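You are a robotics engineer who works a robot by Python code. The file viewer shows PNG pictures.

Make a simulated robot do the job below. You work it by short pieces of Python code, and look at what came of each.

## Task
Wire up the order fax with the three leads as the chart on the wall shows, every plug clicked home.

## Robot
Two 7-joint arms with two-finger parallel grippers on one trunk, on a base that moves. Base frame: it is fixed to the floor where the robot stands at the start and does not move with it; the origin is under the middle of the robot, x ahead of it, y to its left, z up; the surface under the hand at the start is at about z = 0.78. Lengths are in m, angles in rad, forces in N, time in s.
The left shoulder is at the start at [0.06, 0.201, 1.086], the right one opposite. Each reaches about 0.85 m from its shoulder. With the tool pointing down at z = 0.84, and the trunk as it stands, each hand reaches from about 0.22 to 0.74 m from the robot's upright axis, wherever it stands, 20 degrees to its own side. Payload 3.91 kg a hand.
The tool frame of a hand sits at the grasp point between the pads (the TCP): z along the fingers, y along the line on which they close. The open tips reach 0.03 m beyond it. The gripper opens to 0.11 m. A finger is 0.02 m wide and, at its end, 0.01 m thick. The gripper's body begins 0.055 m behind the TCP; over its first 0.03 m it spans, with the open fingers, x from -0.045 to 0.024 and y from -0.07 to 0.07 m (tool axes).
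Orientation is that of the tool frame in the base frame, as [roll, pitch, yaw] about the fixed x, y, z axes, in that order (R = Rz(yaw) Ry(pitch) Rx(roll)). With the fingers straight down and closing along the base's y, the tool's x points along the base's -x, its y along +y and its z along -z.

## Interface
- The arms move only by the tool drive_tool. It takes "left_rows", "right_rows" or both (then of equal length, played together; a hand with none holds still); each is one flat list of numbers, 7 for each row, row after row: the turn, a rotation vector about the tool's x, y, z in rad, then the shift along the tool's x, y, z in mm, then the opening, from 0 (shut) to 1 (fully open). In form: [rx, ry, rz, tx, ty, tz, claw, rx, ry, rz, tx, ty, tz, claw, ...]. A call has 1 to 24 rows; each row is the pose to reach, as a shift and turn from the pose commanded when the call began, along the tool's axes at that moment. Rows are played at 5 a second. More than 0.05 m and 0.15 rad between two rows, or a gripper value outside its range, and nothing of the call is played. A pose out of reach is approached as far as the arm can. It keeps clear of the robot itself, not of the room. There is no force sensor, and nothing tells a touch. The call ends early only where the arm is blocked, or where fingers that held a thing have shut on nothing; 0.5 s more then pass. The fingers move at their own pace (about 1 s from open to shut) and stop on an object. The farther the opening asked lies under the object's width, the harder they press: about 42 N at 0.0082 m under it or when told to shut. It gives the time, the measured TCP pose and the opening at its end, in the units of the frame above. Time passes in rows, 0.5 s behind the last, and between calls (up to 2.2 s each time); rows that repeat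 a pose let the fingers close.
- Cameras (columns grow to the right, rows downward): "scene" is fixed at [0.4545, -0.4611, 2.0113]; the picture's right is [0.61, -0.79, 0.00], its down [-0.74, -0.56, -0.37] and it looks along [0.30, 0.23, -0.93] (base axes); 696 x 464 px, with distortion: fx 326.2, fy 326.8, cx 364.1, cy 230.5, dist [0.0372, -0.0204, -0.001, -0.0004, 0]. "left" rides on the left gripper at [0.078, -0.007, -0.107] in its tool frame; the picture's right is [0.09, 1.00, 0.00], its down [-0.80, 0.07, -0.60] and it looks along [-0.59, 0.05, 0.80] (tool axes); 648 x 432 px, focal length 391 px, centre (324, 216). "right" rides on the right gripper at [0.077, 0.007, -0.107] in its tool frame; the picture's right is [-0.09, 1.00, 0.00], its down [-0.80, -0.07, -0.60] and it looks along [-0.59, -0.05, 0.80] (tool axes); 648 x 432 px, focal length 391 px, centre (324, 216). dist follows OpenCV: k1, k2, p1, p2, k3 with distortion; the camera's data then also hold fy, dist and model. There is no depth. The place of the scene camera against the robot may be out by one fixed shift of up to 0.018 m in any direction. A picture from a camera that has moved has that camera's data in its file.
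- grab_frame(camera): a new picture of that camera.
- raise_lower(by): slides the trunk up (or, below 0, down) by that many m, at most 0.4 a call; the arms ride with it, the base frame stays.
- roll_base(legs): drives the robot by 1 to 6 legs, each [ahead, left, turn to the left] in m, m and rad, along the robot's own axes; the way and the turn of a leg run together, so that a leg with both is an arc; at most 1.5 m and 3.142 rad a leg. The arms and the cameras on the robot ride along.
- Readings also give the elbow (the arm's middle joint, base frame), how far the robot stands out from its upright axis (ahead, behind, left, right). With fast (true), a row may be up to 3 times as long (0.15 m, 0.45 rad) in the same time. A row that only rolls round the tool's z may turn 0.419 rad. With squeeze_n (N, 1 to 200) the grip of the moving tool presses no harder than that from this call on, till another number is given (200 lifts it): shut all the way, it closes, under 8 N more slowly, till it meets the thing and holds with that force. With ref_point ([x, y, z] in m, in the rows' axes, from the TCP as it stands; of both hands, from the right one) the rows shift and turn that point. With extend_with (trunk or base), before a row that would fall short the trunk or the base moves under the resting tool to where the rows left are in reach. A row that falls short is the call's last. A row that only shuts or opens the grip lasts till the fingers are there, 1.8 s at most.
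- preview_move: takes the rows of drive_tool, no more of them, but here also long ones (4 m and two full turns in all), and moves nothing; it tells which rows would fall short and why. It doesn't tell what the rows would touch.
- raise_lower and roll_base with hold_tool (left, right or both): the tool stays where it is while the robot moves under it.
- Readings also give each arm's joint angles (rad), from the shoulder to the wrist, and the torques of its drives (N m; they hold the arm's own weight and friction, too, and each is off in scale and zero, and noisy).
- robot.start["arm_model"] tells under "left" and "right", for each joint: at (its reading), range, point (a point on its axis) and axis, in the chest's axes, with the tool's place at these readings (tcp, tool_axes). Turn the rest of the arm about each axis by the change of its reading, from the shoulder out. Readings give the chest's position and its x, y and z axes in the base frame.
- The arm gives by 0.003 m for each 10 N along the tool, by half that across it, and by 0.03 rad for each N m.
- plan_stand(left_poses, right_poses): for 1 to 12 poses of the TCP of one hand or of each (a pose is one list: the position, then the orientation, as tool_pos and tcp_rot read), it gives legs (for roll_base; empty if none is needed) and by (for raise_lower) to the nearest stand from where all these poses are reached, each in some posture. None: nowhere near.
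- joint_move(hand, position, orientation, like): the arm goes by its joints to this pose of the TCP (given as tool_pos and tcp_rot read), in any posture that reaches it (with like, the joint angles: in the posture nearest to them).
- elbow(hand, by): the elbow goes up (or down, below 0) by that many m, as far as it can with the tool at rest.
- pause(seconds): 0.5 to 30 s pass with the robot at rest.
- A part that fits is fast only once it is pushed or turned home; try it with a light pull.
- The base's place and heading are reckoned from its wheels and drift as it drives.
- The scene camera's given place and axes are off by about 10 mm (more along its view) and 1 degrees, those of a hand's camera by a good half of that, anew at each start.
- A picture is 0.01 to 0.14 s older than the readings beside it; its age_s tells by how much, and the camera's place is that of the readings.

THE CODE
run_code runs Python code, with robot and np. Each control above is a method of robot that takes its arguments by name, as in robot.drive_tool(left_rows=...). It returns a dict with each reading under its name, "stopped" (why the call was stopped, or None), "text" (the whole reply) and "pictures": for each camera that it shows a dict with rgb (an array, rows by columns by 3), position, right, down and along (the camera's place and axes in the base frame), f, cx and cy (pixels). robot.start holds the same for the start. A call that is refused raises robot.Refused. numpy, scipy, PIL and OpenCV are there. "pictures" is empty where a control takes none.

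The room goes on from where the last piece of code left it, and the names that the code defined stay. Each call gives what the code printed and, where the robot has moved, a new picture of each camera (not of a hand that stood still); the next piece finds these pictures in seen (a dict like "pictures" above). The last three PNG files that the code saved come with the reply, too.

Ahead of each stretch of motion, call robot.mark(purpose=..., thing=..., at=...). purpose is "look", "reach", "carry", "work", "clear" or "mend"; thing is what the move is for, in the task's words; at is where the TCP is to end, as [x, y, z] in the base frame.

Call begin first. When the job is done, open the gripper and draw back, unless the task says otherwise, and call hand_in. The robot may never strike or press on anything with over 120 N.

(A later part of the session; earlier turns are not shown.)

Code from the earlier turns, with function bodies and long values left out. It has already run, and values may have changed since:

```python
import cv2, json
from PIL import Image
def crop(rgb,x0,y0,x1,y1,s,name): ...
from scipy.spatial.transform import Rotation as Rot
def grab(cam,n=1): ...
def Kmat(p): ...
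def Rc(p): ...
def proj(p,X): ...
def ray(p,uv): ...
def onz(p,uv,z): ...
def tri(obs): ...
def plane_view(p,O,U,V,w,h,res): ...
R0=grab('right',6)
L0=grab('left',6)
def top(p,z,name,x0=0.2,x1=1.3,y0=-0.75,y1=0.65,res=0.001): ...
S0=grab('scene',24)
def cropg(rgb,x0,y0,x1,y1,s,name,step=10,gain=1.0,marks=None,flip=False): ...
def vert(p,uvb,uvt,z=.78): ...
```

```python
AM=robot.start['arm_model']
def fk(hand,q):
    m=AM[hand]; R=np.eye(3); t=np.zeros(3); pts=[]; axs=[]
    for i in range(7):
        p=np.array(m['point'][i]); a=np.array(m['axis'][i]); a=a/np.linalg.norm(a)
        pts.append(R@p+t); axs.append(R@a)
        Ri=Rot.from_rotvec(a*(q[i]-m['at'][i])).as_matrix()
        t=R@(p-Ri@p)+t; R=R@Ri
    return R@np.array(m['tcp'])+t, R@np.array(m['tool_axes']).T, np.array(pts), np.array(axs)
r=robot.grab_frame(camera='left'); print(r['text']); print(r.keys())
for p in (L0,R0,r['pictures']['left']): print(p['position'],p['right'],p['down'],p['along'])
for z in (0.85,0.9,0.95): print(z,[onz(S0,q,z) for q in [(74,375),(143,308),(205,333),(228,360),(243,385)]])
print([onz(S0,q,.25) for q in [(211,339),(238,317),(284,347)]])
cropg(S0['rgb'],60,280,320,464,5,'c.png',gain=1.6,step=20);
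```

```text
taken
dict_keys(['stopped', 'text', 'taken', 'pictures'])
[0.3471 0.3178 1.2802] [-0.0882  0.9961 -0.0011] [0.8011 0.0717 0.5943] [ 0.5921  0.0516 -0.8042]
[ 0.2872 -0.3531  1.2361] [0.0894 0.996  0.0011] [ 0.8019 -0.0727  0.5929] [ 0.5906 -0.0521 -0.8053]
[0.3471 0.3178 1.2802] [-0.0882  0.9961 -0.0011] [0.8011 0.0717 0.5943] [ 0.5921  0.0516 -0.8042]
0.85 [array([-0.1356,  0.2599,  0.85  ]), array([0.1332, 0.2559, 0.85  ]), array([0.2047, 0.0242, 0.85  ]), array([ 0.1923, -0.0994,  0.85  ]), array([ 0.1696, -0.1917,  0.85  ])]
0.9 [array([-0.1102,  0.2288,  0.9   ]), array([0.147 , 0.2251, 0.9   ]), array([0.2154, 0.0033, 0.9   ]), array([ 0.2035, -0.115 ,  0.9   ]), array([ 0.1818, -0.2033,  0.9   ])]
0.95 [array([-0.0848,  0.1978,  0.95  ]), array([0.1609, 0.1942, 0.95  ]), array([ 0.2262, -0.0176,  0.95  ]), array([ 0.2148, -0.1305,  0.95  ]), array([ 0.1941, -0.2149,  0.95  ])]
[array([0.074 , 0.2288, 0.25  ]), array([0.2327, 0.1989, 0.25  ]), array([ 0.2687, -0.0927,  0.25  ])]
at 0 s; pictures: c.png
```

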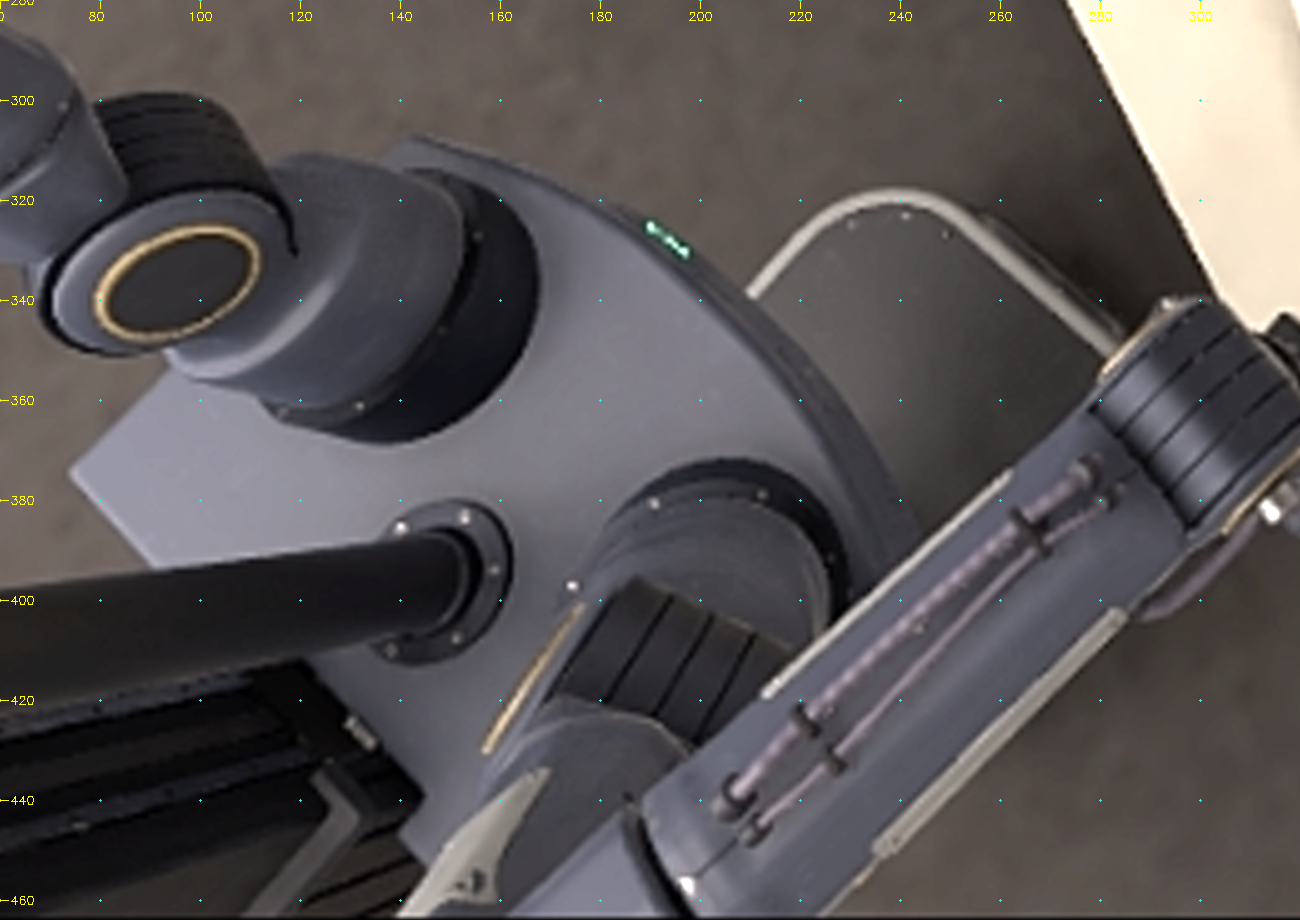

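```python
TH=-0.368; O=np.array([0.262,-0.494,0]); RD=Rot.from_euler('z',TH).as_matrix()
def W(u,v,z): return O+RD@np.array([u,v,z])
def D(p): return RD.T@(np.array(p)-O)
ST=dict(robot.start)
def upd(r):
    for k,v in r.items():
        if k not in('pictures',): ST[k]=v
    if r.get('stopped'): print('STOPPED',r['stopped'])
    return r
def leg_to(u,v,hd=0):
    x,y,h=ST['robot x, y, heading']; T=W(u,v,0); d=Rot.from_euler('z',-h).apply(T-[x,y,0])[:2]; a=TH+hd-h
    M=np.eye(2) if abs(a)<1e-4 else np.array([[np.sin(a),np.cos(a)-1],[1-np.cos(a),np.sin(a)]])/a
    l=np.linalg.solve(M,d); return [float(l[0]),float(l[1]),float(a)]
leg=leg_to(-0.27,0.52); print(leg)
robot.mark(purpose='reach',thing='the three leads',at=W(-0.27+0.363,0.52-0.36,1.13).tolist())
r=upd(robot.roll_base(legs=[leg])); print(r['text'])
```

```text
[0.17689514158080746, 0.1262160265556193, -0.365]
time: 2.0
left_tool_pos: [0.7126, 0.244, 1.1733]
left_tcp_rot: [-3.141, -0.004, 2.775]
left_finger_gap: 0.11
left_joint angles: [-0.017, 0.159, -0.068, 1.466, -0.34, 1.504, -0.03]
left_joint torques: [-2.81, -8.26, 2.43, -6.23, -0.01, 0.01, 0.01]
left_elbow: [0.4156, 0.345, 1.3969]
right_tool_pos: [0.4115, -0.3738, 1.1295]
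right_tcp_rot: [3.141, -0.003, 2.777]
right_finger_gap: 0.11
right_joint angles: [-0.171, 0.009, -0.382, 1.724, -0.347, 1.347, -0.145]
right_joint torques: [-2.42, -5.5, 2.54, -5.95, -0.03, 0.15, -0.21]
right_elbow: [0.1436, -0.2275, 1.4021]
trunk travel left (down, up): [-0.53, 0.06]
robot x, y, heading: [0.2003, 0.0901, -0.363]
stands out: [0.472, 0.287, 0.394, 0.431]
chest position: [0.2005, 0.0921, 1.0865]
chest axes: [[0.9339, -0.3575, -0.0016], [0.3575, 0.9339, 0.0], [0.0015, -0.0005, 1.0]]
at 2 s; pictures: scene, right, left
```

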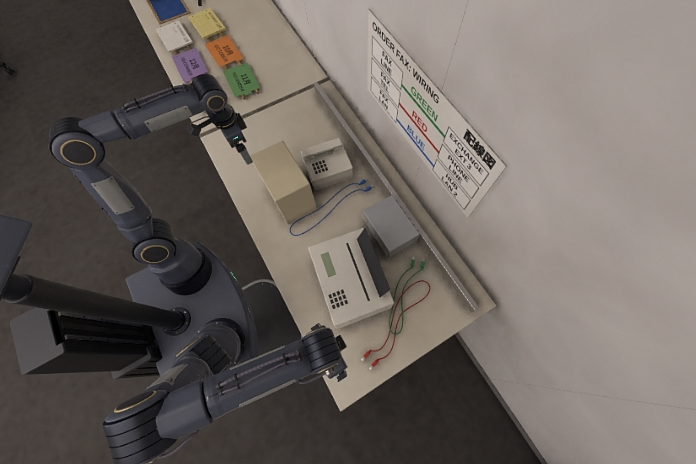

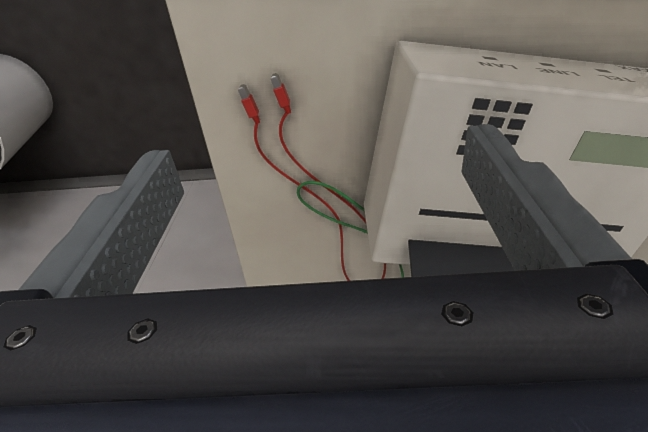

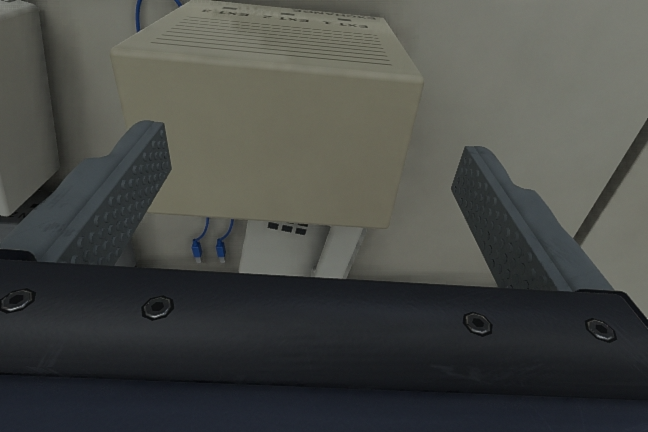

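```python
R1=grab('right',6); L1=grab('left',6); S1=grab('scene',6)
from scipy.spatial.transform import Slerp, RotationSpline
from scipy.interpolate import CubicSpline, PchipInterpolator
Z=np.array([0,0,1.])
def ori(yaw,tilt,roll=0):
    # desk yaw (deg) of 'forward', forward lean of fingers (deg), roll about forward (deg); in the base frame
    a=np.radians(tilt); f=RD@np.array([np.cos(np.radians(yaw)),np.sin(np.radians(yaw)),0])
    z=-Z*np.cos(a)+f*np.sin(a); x=-f*np.cos(a)-Z*np.sin(a)
    return Rot.from_rotvec(f*np.radians(roll)).as_matrix()@np.stack([x,np.cross(z,x),z],1)
def meas(h): return np.array(ST[h+'_tool_pos']),Rot.from_euler('xyz',ST[h+'_tcp_rot']).as_matrix()
def fkw(h):
    p,R,pts,ax=fk(h,ST[h+'_joint angles']); C=np.array(ST['chest axes']).T; c=np.array(ST['chest position']); return c+C@p,C@R
CL={'left':1.0,'right':1.0}
def path(h,wps,step=0.04,astep=0.13,n=None,start=None):
    p0,R0_=start if start else meas(h); P=[p0]+[np.array(w[0],float) for w in wps]; Rs=[R0_]+[w[1] for w in wps]; C=[CL[h]]+[w[2] for w in wps]
    s=[0]
    for i in range(1,len(P)):
        s.append(s[-1]+max(np.linalg.norm(P[i]-P[i-1])/step,Rot.from_matrix(Rs[i-1].T@Rs[i]).magnitude()/astep,0.05))
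    s=np.array(s); tt=np.linspace(0,s[-1],400)
    PP=np.stack([np.interp(tt,s,np.array(P)[:,k]) for k in range(3)],1)
    if len(P)>2:   # round the corners a little
        w=max(1,int(400*0.6/s[-1])); w=min(w,60); E=np.vstack([2*PP[0]-PP[w:0:-1],PP,2*PP[-1]-PP[-2:-w-2:-1]])
        PP=np.stack([np.convolve(E[:,k],np.ones(2*w+1)/(2*w+1),'valid') for k in range(3)],1)
    n=n or int(np.ceil(s[-1]*1.15)); x=np.arange(1,n+1)/n; x=x-0.15*np.sin(2*np.pi*x)/(2*np.pi); t=np.clip(x*s[-1],0,s[-1])
    sl=Slerp(s,Rot.from_matrix(Rs))
    return [(np.array([np.interp(a,tt,PP[:,k]) for k in range(3)]),sl(a).as_matrix(),float(np.interp(a,s,C))) for a in t]
def rows(h,poses,start=None):
    p0,R0_=start if start else meas(h); out=[]
    for p,R,c in poses: out+=list(Rot.from_matrix(R0_.T@R).as_rotvec())+list(R0_.T@(p-p0)*1000)+[c]
    return [float(x) for x in out]
def show(h):
    p,R=meas(h); z=RD.T@R[:,2]; y=RD.T@R[:,1]
    print(h,'desk',D(p),'yaw %.1f'%np.degrees(np.arctan2(-y[0],y[1])),'z',z,'gap',ST[h+'_finger_gap'],'q',ST[h+'_joint angles'],'tau',ST[h+'_joint torques'],'t',ST['time'])
def play(**kw):
    ps={h:kw.pop(h) for h in('left','right') if h in kw}; n=len(next(iter(ps.values()))); st={h:meas(h) for h in ps}
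    k=int(np.ceil(n/24)); m=int(np.ceil(n/k))
    for i in range(0,n,m):
        r=upd(robot.drive_tool(**{h+'_rows':rows(h,ps[h][i:i+m],st[h]) for h in ps},**kw))
        for h in ps: e=ps[h][i:i+m][-1]; st[h]=e[:2]; CL[h]=e[2]
        if r['stopped']: print(r['text']); break
    for h in ps: show(h)
    return r
def prev(**ps): print(robot.preview_move(**{h+'_rows':rows(h,ps[h] if len(ps[h])<=24 else ps[h][::-1][::2][::-1]) for h in ps})['text'])
for h,p in (('left',L1),('right',R1)):
    for a,b in (meas(h),fkw(h)): print(h,b.T@(p['position']-a), b.T@p['along'])
pl=path('left',[(W(0.265,1.045,1.06),ori(-50,15),1.0)],n=11)
pr=path('right',[(W(0.42,0.215,1.01),ori(55,25),1.0)],n=11)
prev(left=pl,right=pr)
cropg(S1['rgb'],170,60,280,180,9,'a.png',gain=1.6,step=20);cropg(R1['rgb'],225,60,305,140,12,'b.png',gain=1.3);
```

```text
left [ 0.0772 -0.0076 -0.1069] [-0.5919  0.0534  0.8043]
left [ 0.0761 -0.0068 -0.1061] [-0.5899  0.0527  0.8058]
right [ 0.0789  0.0065 -0.1062] [-0.5934 -0.0522  0.8032]
right [ 0.0777  0.0069 -0.1058] [-0.5913 -0.0524  0.8047]
every row is in reach
at 2 s; pictures: scene, a.png, b.png
```

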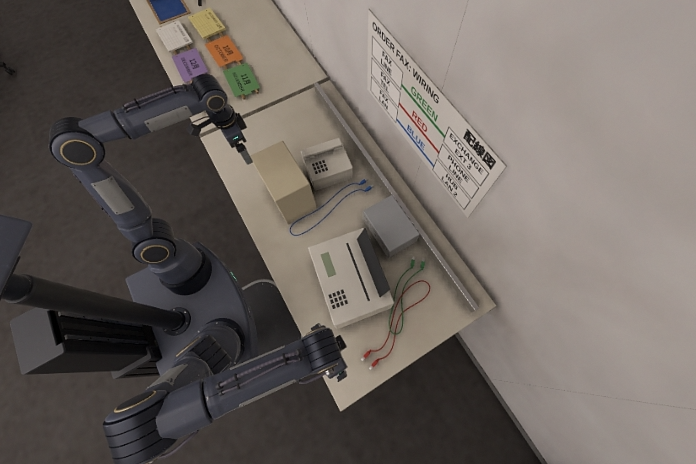

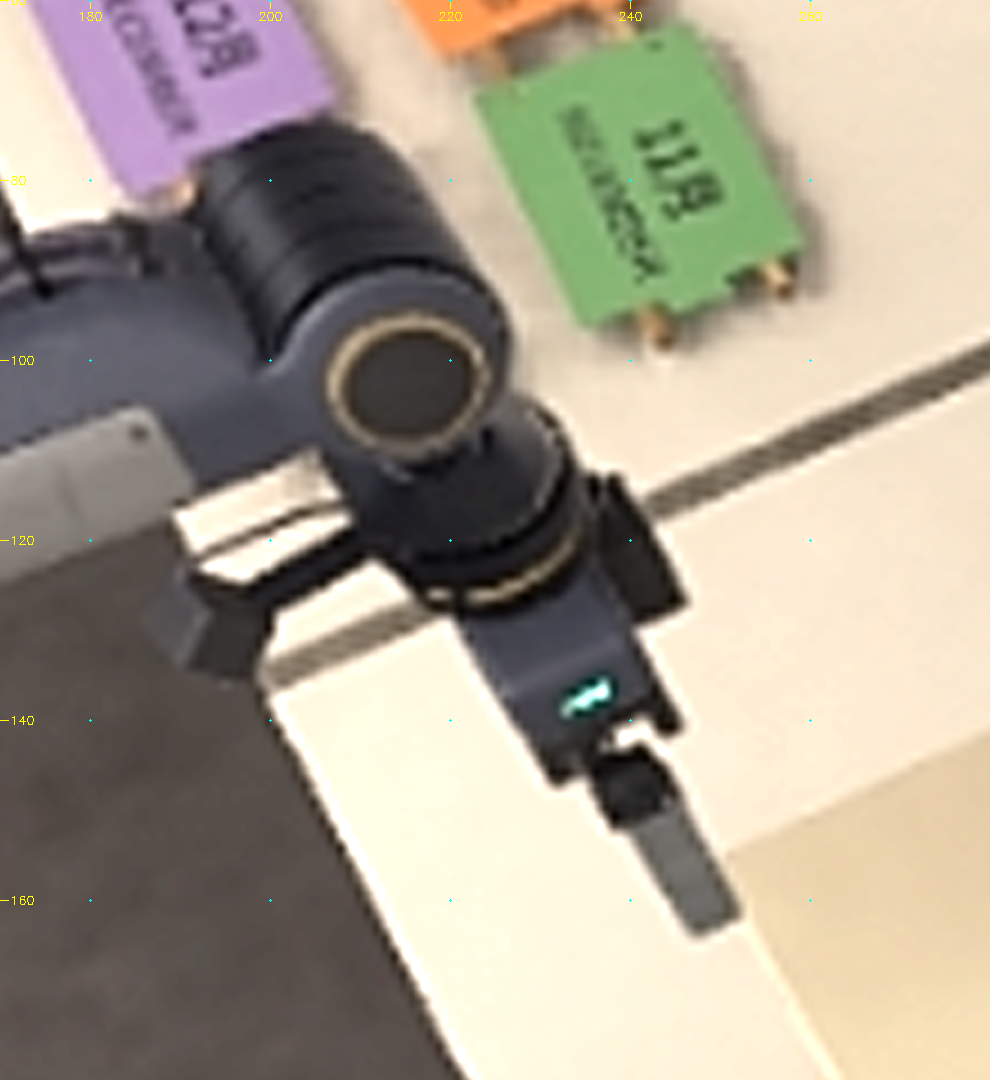

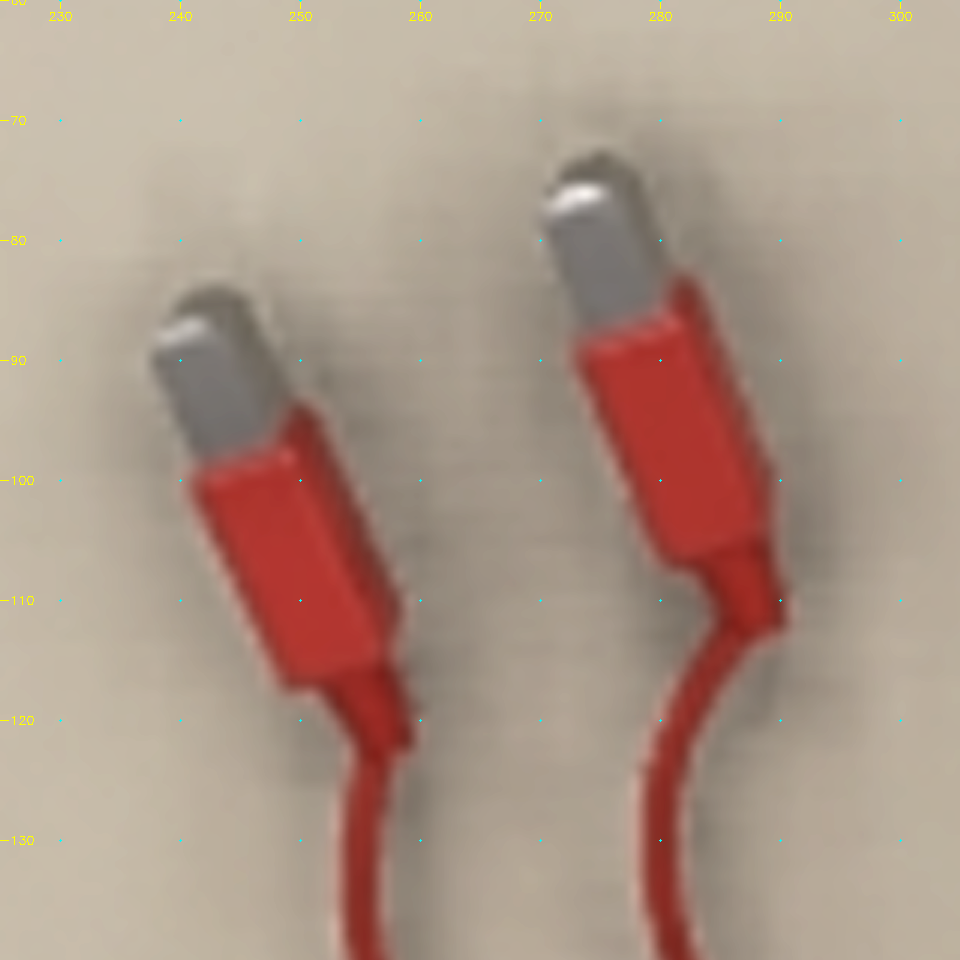

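```python
X,e=tri([(R0,(343.5,260)),(R1,(420,212))]);print('slot end',D(X),e)
X,e=tri([(R0,(420.5,190.5)),(R1,(480.5,104))]);print('key',D(X),e)
X,e=tri([(R0,(249.5,115)),(R1,(280.5,97))]);print('red',D(X),e)
X,e=tri([(R0,(437.5,149.5)),(R1,(490,58.5))]);print('LAN',D(X),e)
X,e=tri([(L0,(183.5,200)),(L1,(229,8.5))]);print('EXT3',D(X),e)
S0c=dict(S0); S0c['position']=S0['position']-[0.022,0.007,0]
for z in (0.88,0.9,0.92): print(z,'tray foot',D(onz(R1,(409,239),z)),D(onz(S0c,(379.5,297),z)))
for z in (0.94,0.97,1.0): print(z,'tray top',D(onz(S0c,(389.5,290),z)),D(onz(S0c,(364.5,228),z)),D(onz(R1,(411,277),z)))
```

```text
slot end [0.2936 0.26   0.8667] [array([ 1.1, -0.4]), array([-1. ,  0.7])]
key [0.1636 0.306  0.8783] [array([ 1.5, -0.3]), array([-1.6,  0.9])]
red [0.1809 0.1039 0.7618] [array([ 1. , -0.4]), array([-0.8,  0.7])]
LAN [0.1484 0.3416 0.7904] [array([ 1.5, -0.2]), array([-1.6,  0.9])]
EXT3 [0.1541 0.748  0.8209] [array([1.6, 0.2]), array([-1.9,  0.3])]
0.88 tray foot [0.3213 0.2474 0.88  ] [0.3049 0.2364 0.88  ]
0.9 tray foot [0.3042 0.2431 0.9   ] [0.3021 0.2338 0.9   ]
0.92 tray foot [0.2871 0.2389 0.92  ] [0.2994 0.2311 0.92  ]
0.94 tray top [0.3371 0.2305 0.94  ] [0.3824 0.4617 0.94  ] [0.3231 0.2391 0.94  ]
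0.97 tray top [0.3318 0.2264 0.97  ] [0.3759 0.4512 0.97  ] [0.2921 0.2323 0.97  ]
1.0 tray top [0.3266 0.2224 1.    ] [0.3694 0.4406 1.    ] [0.2611 0.2255 1.    ]
at 2 s; pictures: none, as the robot has not moved
```

```python
pl=path('left',[(W(0.265,1.045,1.06),ori(-50,15),1.0)],n=11)
pr=path('right',[(W(0.30,0.16,1.10),ori(30,15),1.0),(W(0.43,0.215,1.02),ori(55,22),1.0)],n=11)
robot.mark(purpose='look',thing='phone and hub sockets, on the way to the green lead',at=pl[-1][0].tolist())
r=play(left=pl,right=pr)
R2=grab('right',6); L2=grab('left',6)
```

```text
left desk [0.2652 1.0448 1.0604] yaw -50.2 z [ 0.1686 -0.1954 -0.9661] gap 0.11 q [0.562, 0.658, 0.003, 0.852, -0.038, 1.407, -1.466] tau [-4.68, -16.38, 2.0, -6.53, 0.22, -0.07, 0.06] t 5.4
right desk [0.4275 0.2136 1.0199] yaw 54.8 z [ 0.2177  0.306  -0.9268] gap 0.11 q [0.182, 1.03, -0.077, 0.529, 0.082, 1.358, -1.213] tau [-7.44, -20.25, 1.64, -6.3, 0.35, -0.08, -0.15] t 5.4
at 5 s; pictures: scene, right, left
```

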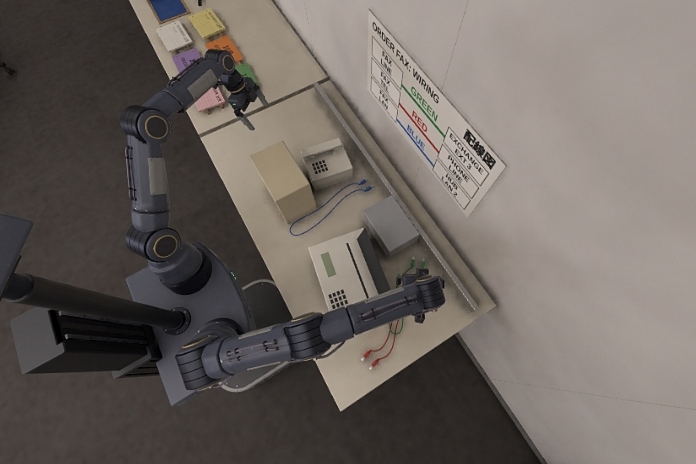

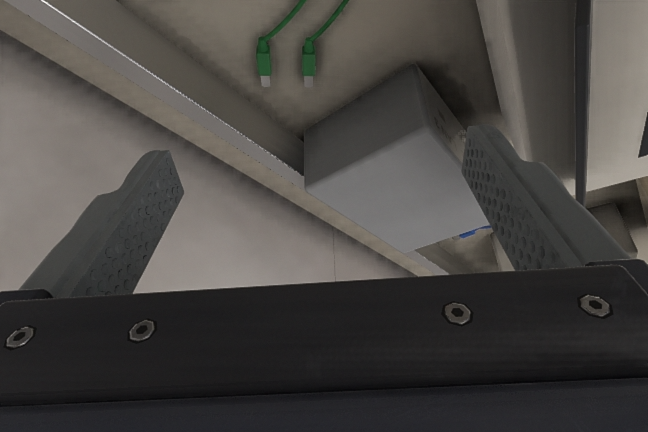

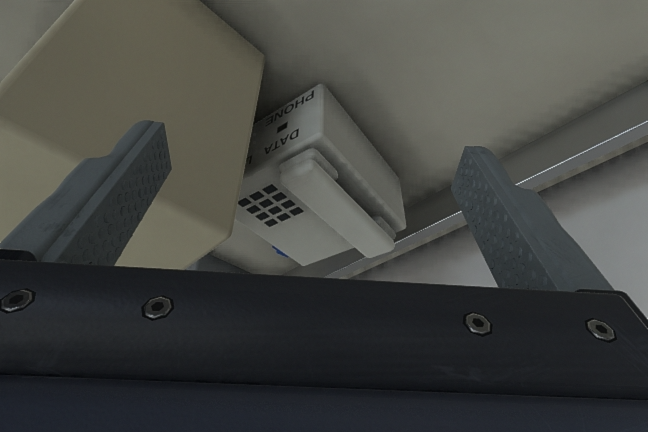

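```python
cropg(L2['rgb'],220,40,420,280,5,'a.png',gain=1.9,step=20);cropg(R2['rgb'],395,50,515,180,9,'b.png',gain=2.5);cropg(R2['rgb'],240,20,335,100,12,'c.png',gain=1.9);
```

```text
at 5 s; pictures: a.png, b.png, c.png
```

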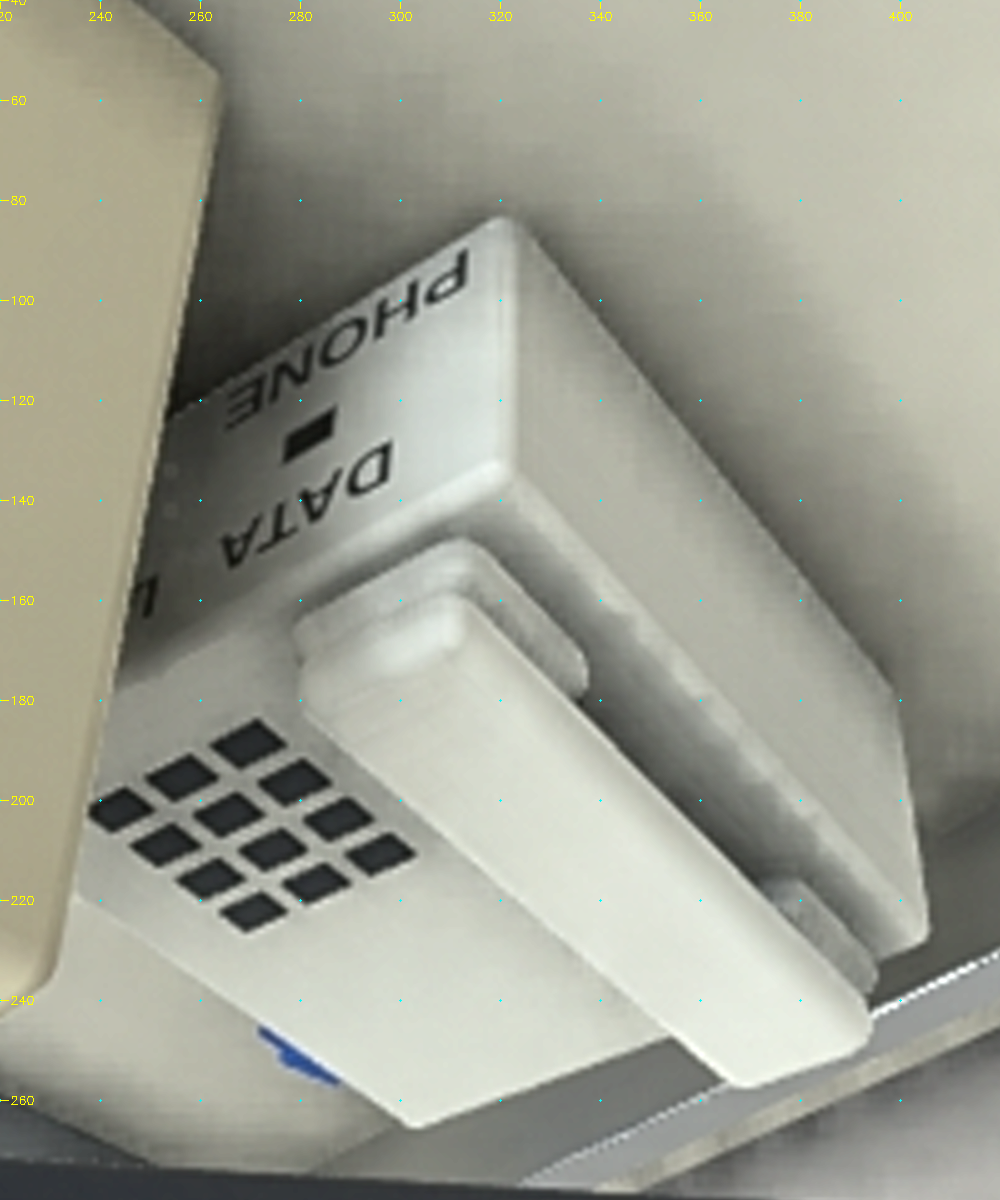

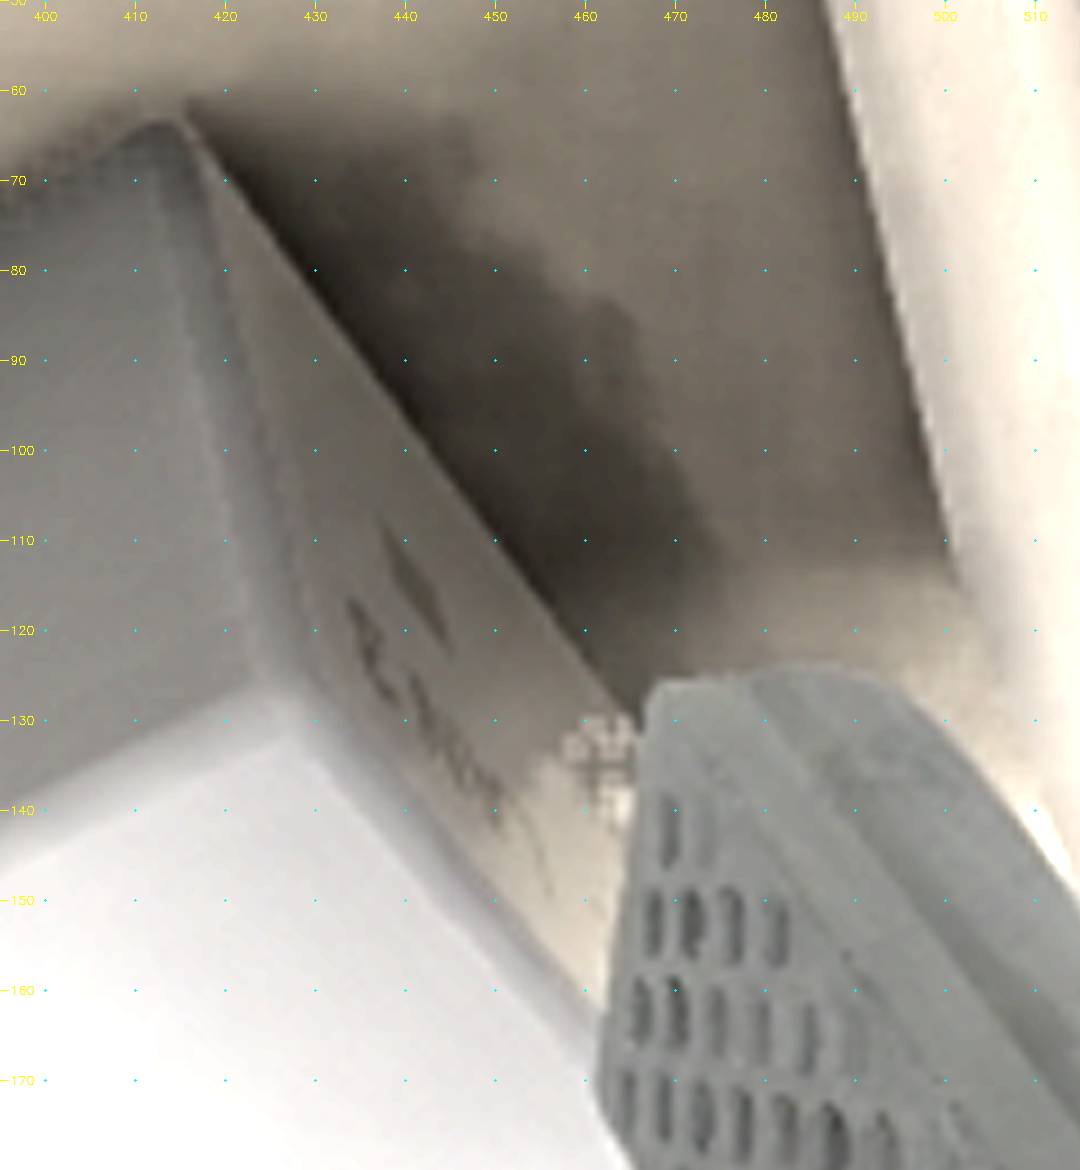

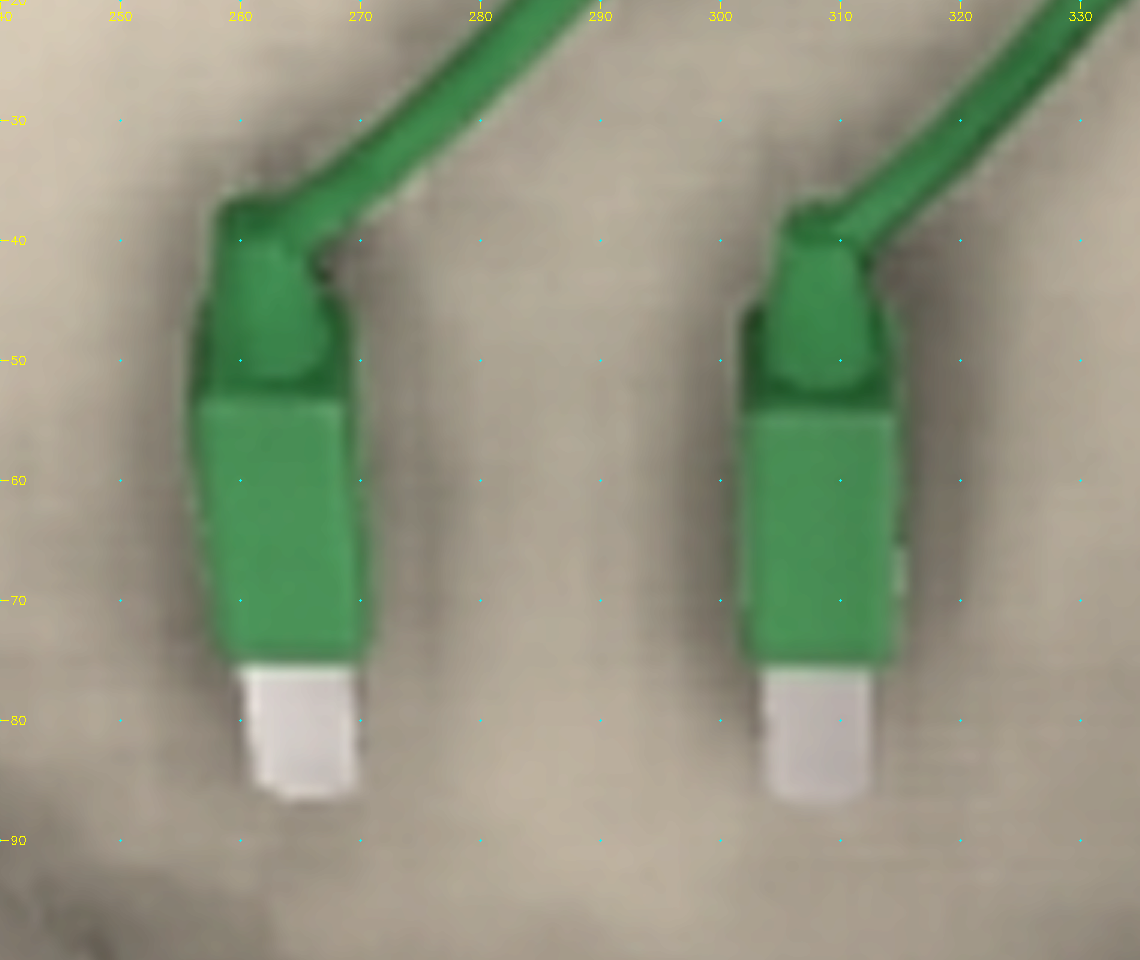

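```python
a=cropg(R2['rgb'],100,135,200,235,7,None,gain=2.0);b=cropg(R2['rgb'],445,115,545,215,7,None,gain=2.0)
c=cropg(L0['rgb'],90,110,190,210,7,None,gain=2.0);d=cropg(L1['rgb'],435,135,535,235,7,None,gain=2.0)
Image.fromarray(np.vstack([np.hstack([a,b]),np.hstack([c,d])])).save('a.png')
def face(p,A,B,z0,h,res=0.0002,ext=0.0):
    # rectify an upright face from its left foot A to its right foot B
    U=(B-A); L=np.linalg.norm(U); U=U/L
    return plane_view(p,A+Z*(z0+h-A[2])-U*ext,U,-Z,int((L+2*ext)/res),int(h/res),res)
A=onz(L2,(322,81.5),.78);B=onz(L2,(253,124),.78);print('phone',D(A),D(B),D(onz(L2,(399,178),.78)),'exch',D(onz(L2,(264.5,55),.78)))
B=A+(B-A)/np.linalg.norm(B-A)*0.2
i1=face(L2,A,B,.78,.09)
Bh=onz(R2,(415.3,61.5),.78);Ah=onz(R2,(466,132),.78);print('hub',D(Ah),D(Bh),D(onz(R2,(304,132),.78)),'fax back',D(onz(R2,(487,50),.78)),D(onz(R2,(501,114),.78)))
Ah=Bh+(Ah-Bh)/np.linalg.norm(Ah-Bh)*0.2
i2=face(R2,Ah,Bh,.78,.07)
A=onz(L0,(294,223.5),.78);B=onz(L0,(167,177),.78);B=A+(B-A)/np.linalg.norm(B-A)*0.2
i3=face(L0,A,B,.78,.08)
Image.fromarray(np.clip(np.vstack([i1[:,:995]*1.8,i2[:,:995]*2.6,i3[:,:995]*1.5]),0,255).astype(np.uint8)).save('b.png')
cropg(L1['rgb'],180,225,245,275,16,'c.png',gain=2);
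```

```text
phone [0.3506 0.9471 0.78  ] [0.3333 0.8504 0.78  ] [0.5232 0.9179 0.78  ] exch [0.29   0.9274 0.78  ]
hub [0.439  0.4873 0.78  ] [0.4368 0.3653 0.78  ] [0.5764 0.3645 0.78  ] fax back [0.3814 0.3978 0.78  ] [0.399  0.4862 0.78  ]
at 5 s; pictures: a.png, b.png, c.png
```

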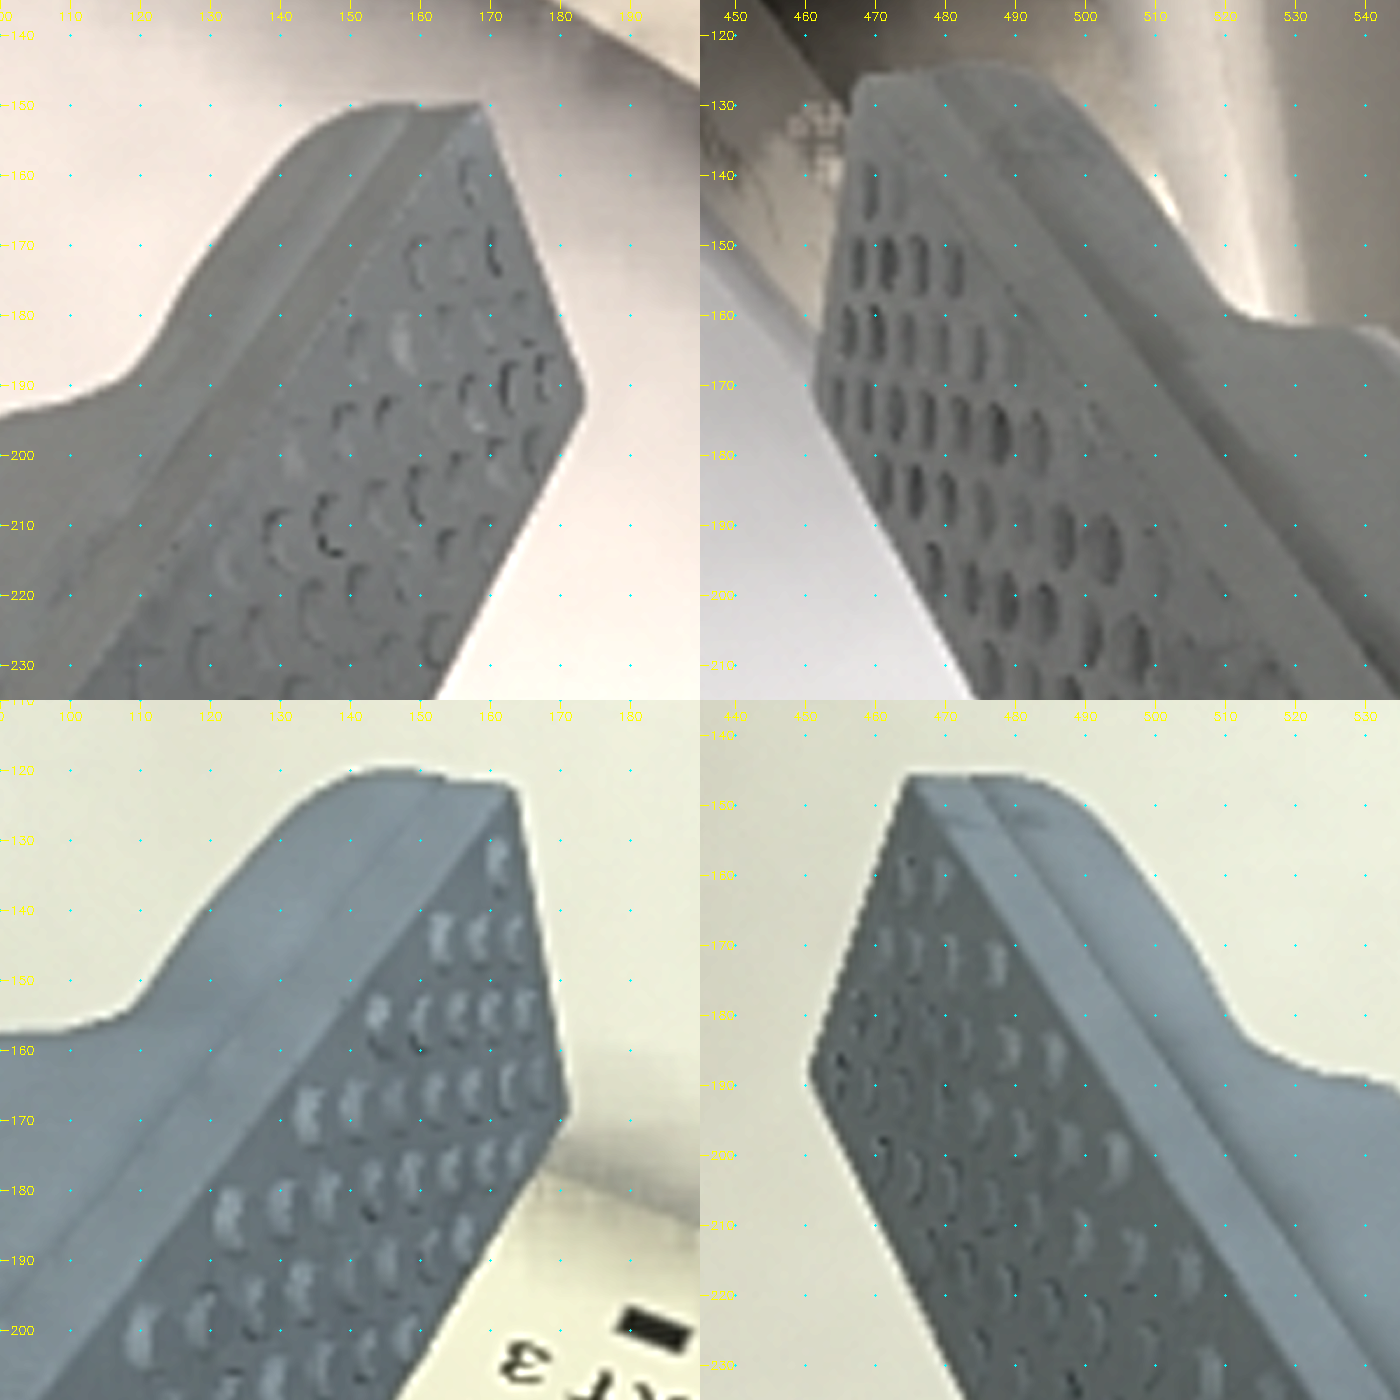

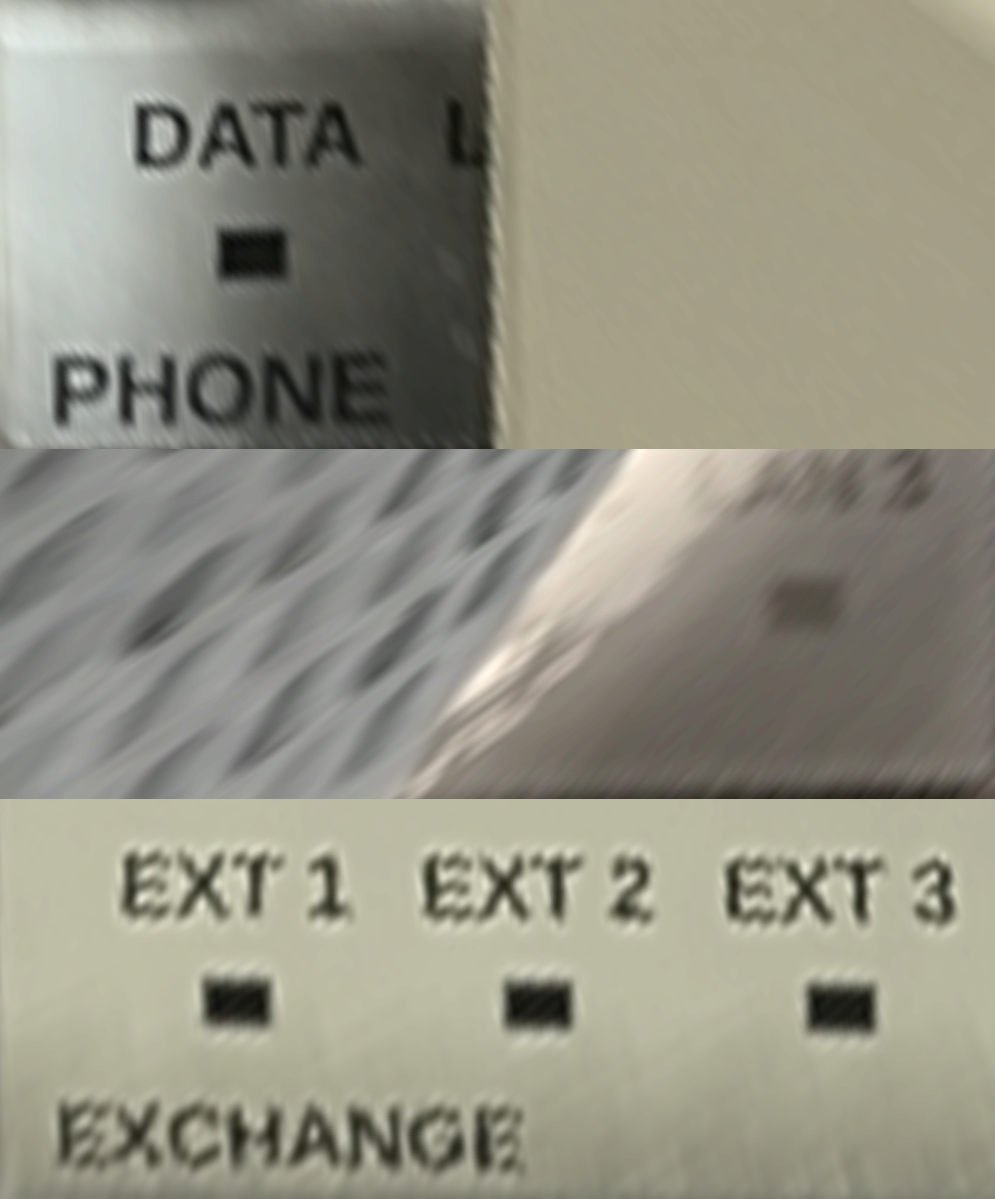

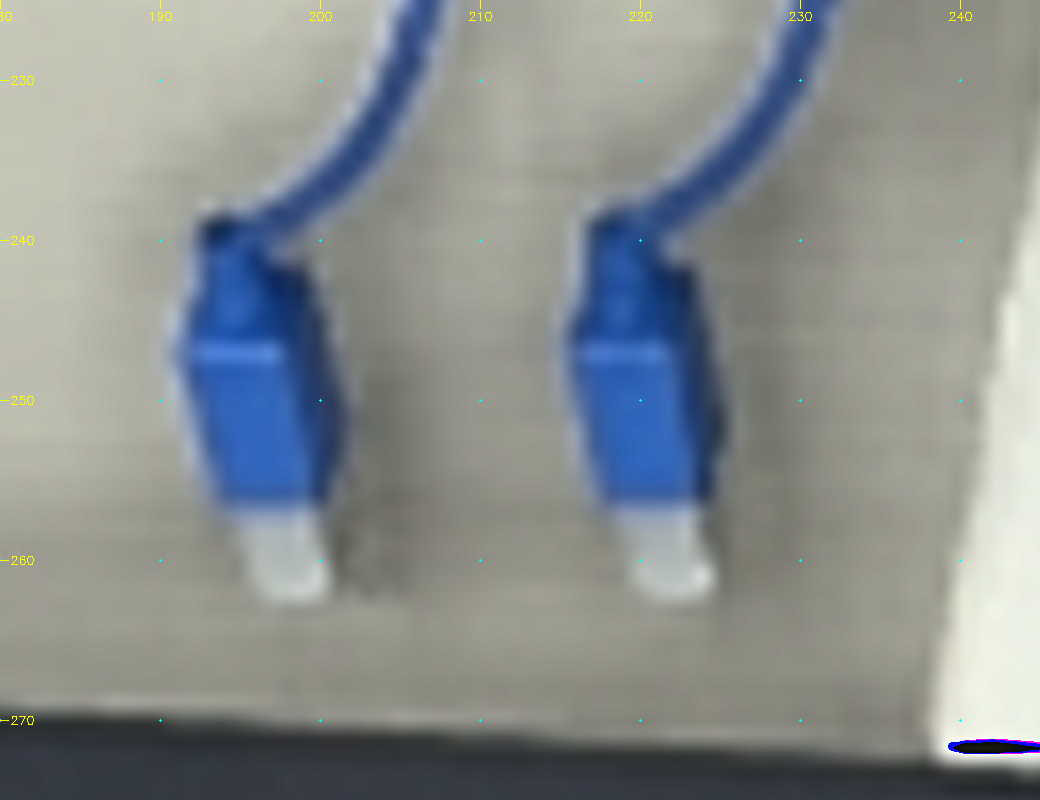

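```python
from scipy import ndimage as ndi
from scipy.optimize import least_squares
def blobs(p,box,thr,amin=6):
    x0,y0,x1,y1=box; g=p['rgb'][y0:y1,x0:x1].astype(float).mean(2); lab,n=ndi.label(g<thr); out=[]
    for i in range(1,n+1):
        m=lab==i
        if m.sum()>=amin:
            w=np.clip(thr+10-g,0,None)*ndi.binary_dilation(m); c=ndi.center_of_mass(w); out.append((round(c[1]+x0,2),round(c[0]+y0,2),int(m.sum())))
    return np.array(out)
print('R0',blobs(R0,(385,180,465,245),75)); print('R1',blobs(R1,(455,92,540,160),70)); print('L2',blobs(L2,(237,180,306,230),50)); print('L1',blobs(L1,(262,220,315,240),55))
print('Sfax',blobs(S0,(325,286,350,311),70,2)); print('Sph',blobs(S0,(310,158,330,176),60,2))
a=cropg(R1['rgb'],280,150,430,290,6,None,gain=1.5,step=20); b=cropg(S0['rgb'],375,275,425,345,12,None,gain=1.5)
Image.fromarray(np.hstack([a,b])).save('a.png')
cropg(R2['rgb'],470,0,648,270,4,'b.png',gain=1.8,step=20);
cropg(R1['rgb'],390,25,648,280,4,'c.png',gain=1.4,step=20);
```

```text
R0 [[420.18 190.59 102.  ]
 [435.36 197.57 101.  ]
 [411.68 201.36  98.  ]
 [450.29 204.37  97.  ]
 [426.79 208.09  96.  ]
 [403.61 211.84  93.  ]
 [441.41 214.64  90.  ]
 [418.41 218.27  90.  ]
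 [395.75 221.83  90.  ]
 [432.93 224.55  86.  ]
 [410.46 228.04  84.  ]
 [424.75 234.1   82.  ]]
R1 [[480.67 103.68 165.  ]
 [501.59 105.86 166.  ]
 [522.42 107.97 161.  ]
 [479.16 125.51 260.  ]
 [495.99 121.41 139.  ]
 [515.64 123.93 152.  ]
 [471.02 147.49 575.  ]
 [511.45 138.26  99.  ]]
L2 [[269.6  188.81  86.  ]
 [256.27 195.54  81.  ]
 [278.83 196.37  82.  ]
 [243.92 201.83  76.  ]
 [265.65 202.84  73.  ]
 [287.65 203.74  73.  ]
 [253.12 208.88  71.  ]
 [274.6  209.84  69.  ]
 [295.99 210.74  67.  ]
 [262.19 215.66  62.  ]
 [283.16 216.57  63.  ]
 [270.74 222.22  60.  ]]
L1 [[272.71 225.32  58.  ]
 [303.22 224.61  21.  ]
 [286.62 228.12  59.  ]
 [300.31 230.85  60.  ]]
Sfax [[342.15 291.27   8.  ]
 [337.99 292.53   9.  ]
 [333.62 294.12   7.  ]
 [329.83 295.99   6.  ]
 [343.78 296.37   8.  ]
 [339.55 297.9    6.  ]
 [335.58 299.31   9.  ]
 [331.67 301.15   8.  ]
 [345.65 301.57   7.  ]
 [341.54 303.07   6.  ]
 [337.5  304.47   9.  ]
 [333.22 306.35   8.  ]]
Sph [[323.14 161.32   6.  ]
 [319.72 162.16   6.  ]
 [316.22 163.4    7.  ]
 [312.82 164.45   5.  ]
 [324.48 164.6    4.  ]
 [321.3  165.95   5.  ]
 [317.66 167.14   7.  ]
 [314.4  168.15   5.  ]
 [326.15 168.58   6.  ]
 [322.62 169.55   4.  ]
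 [319.21 170.72   6.  ]
 [315.82 172.07   7.  ]]
at 5 s; pictures: a.png, b.png, c.png
```

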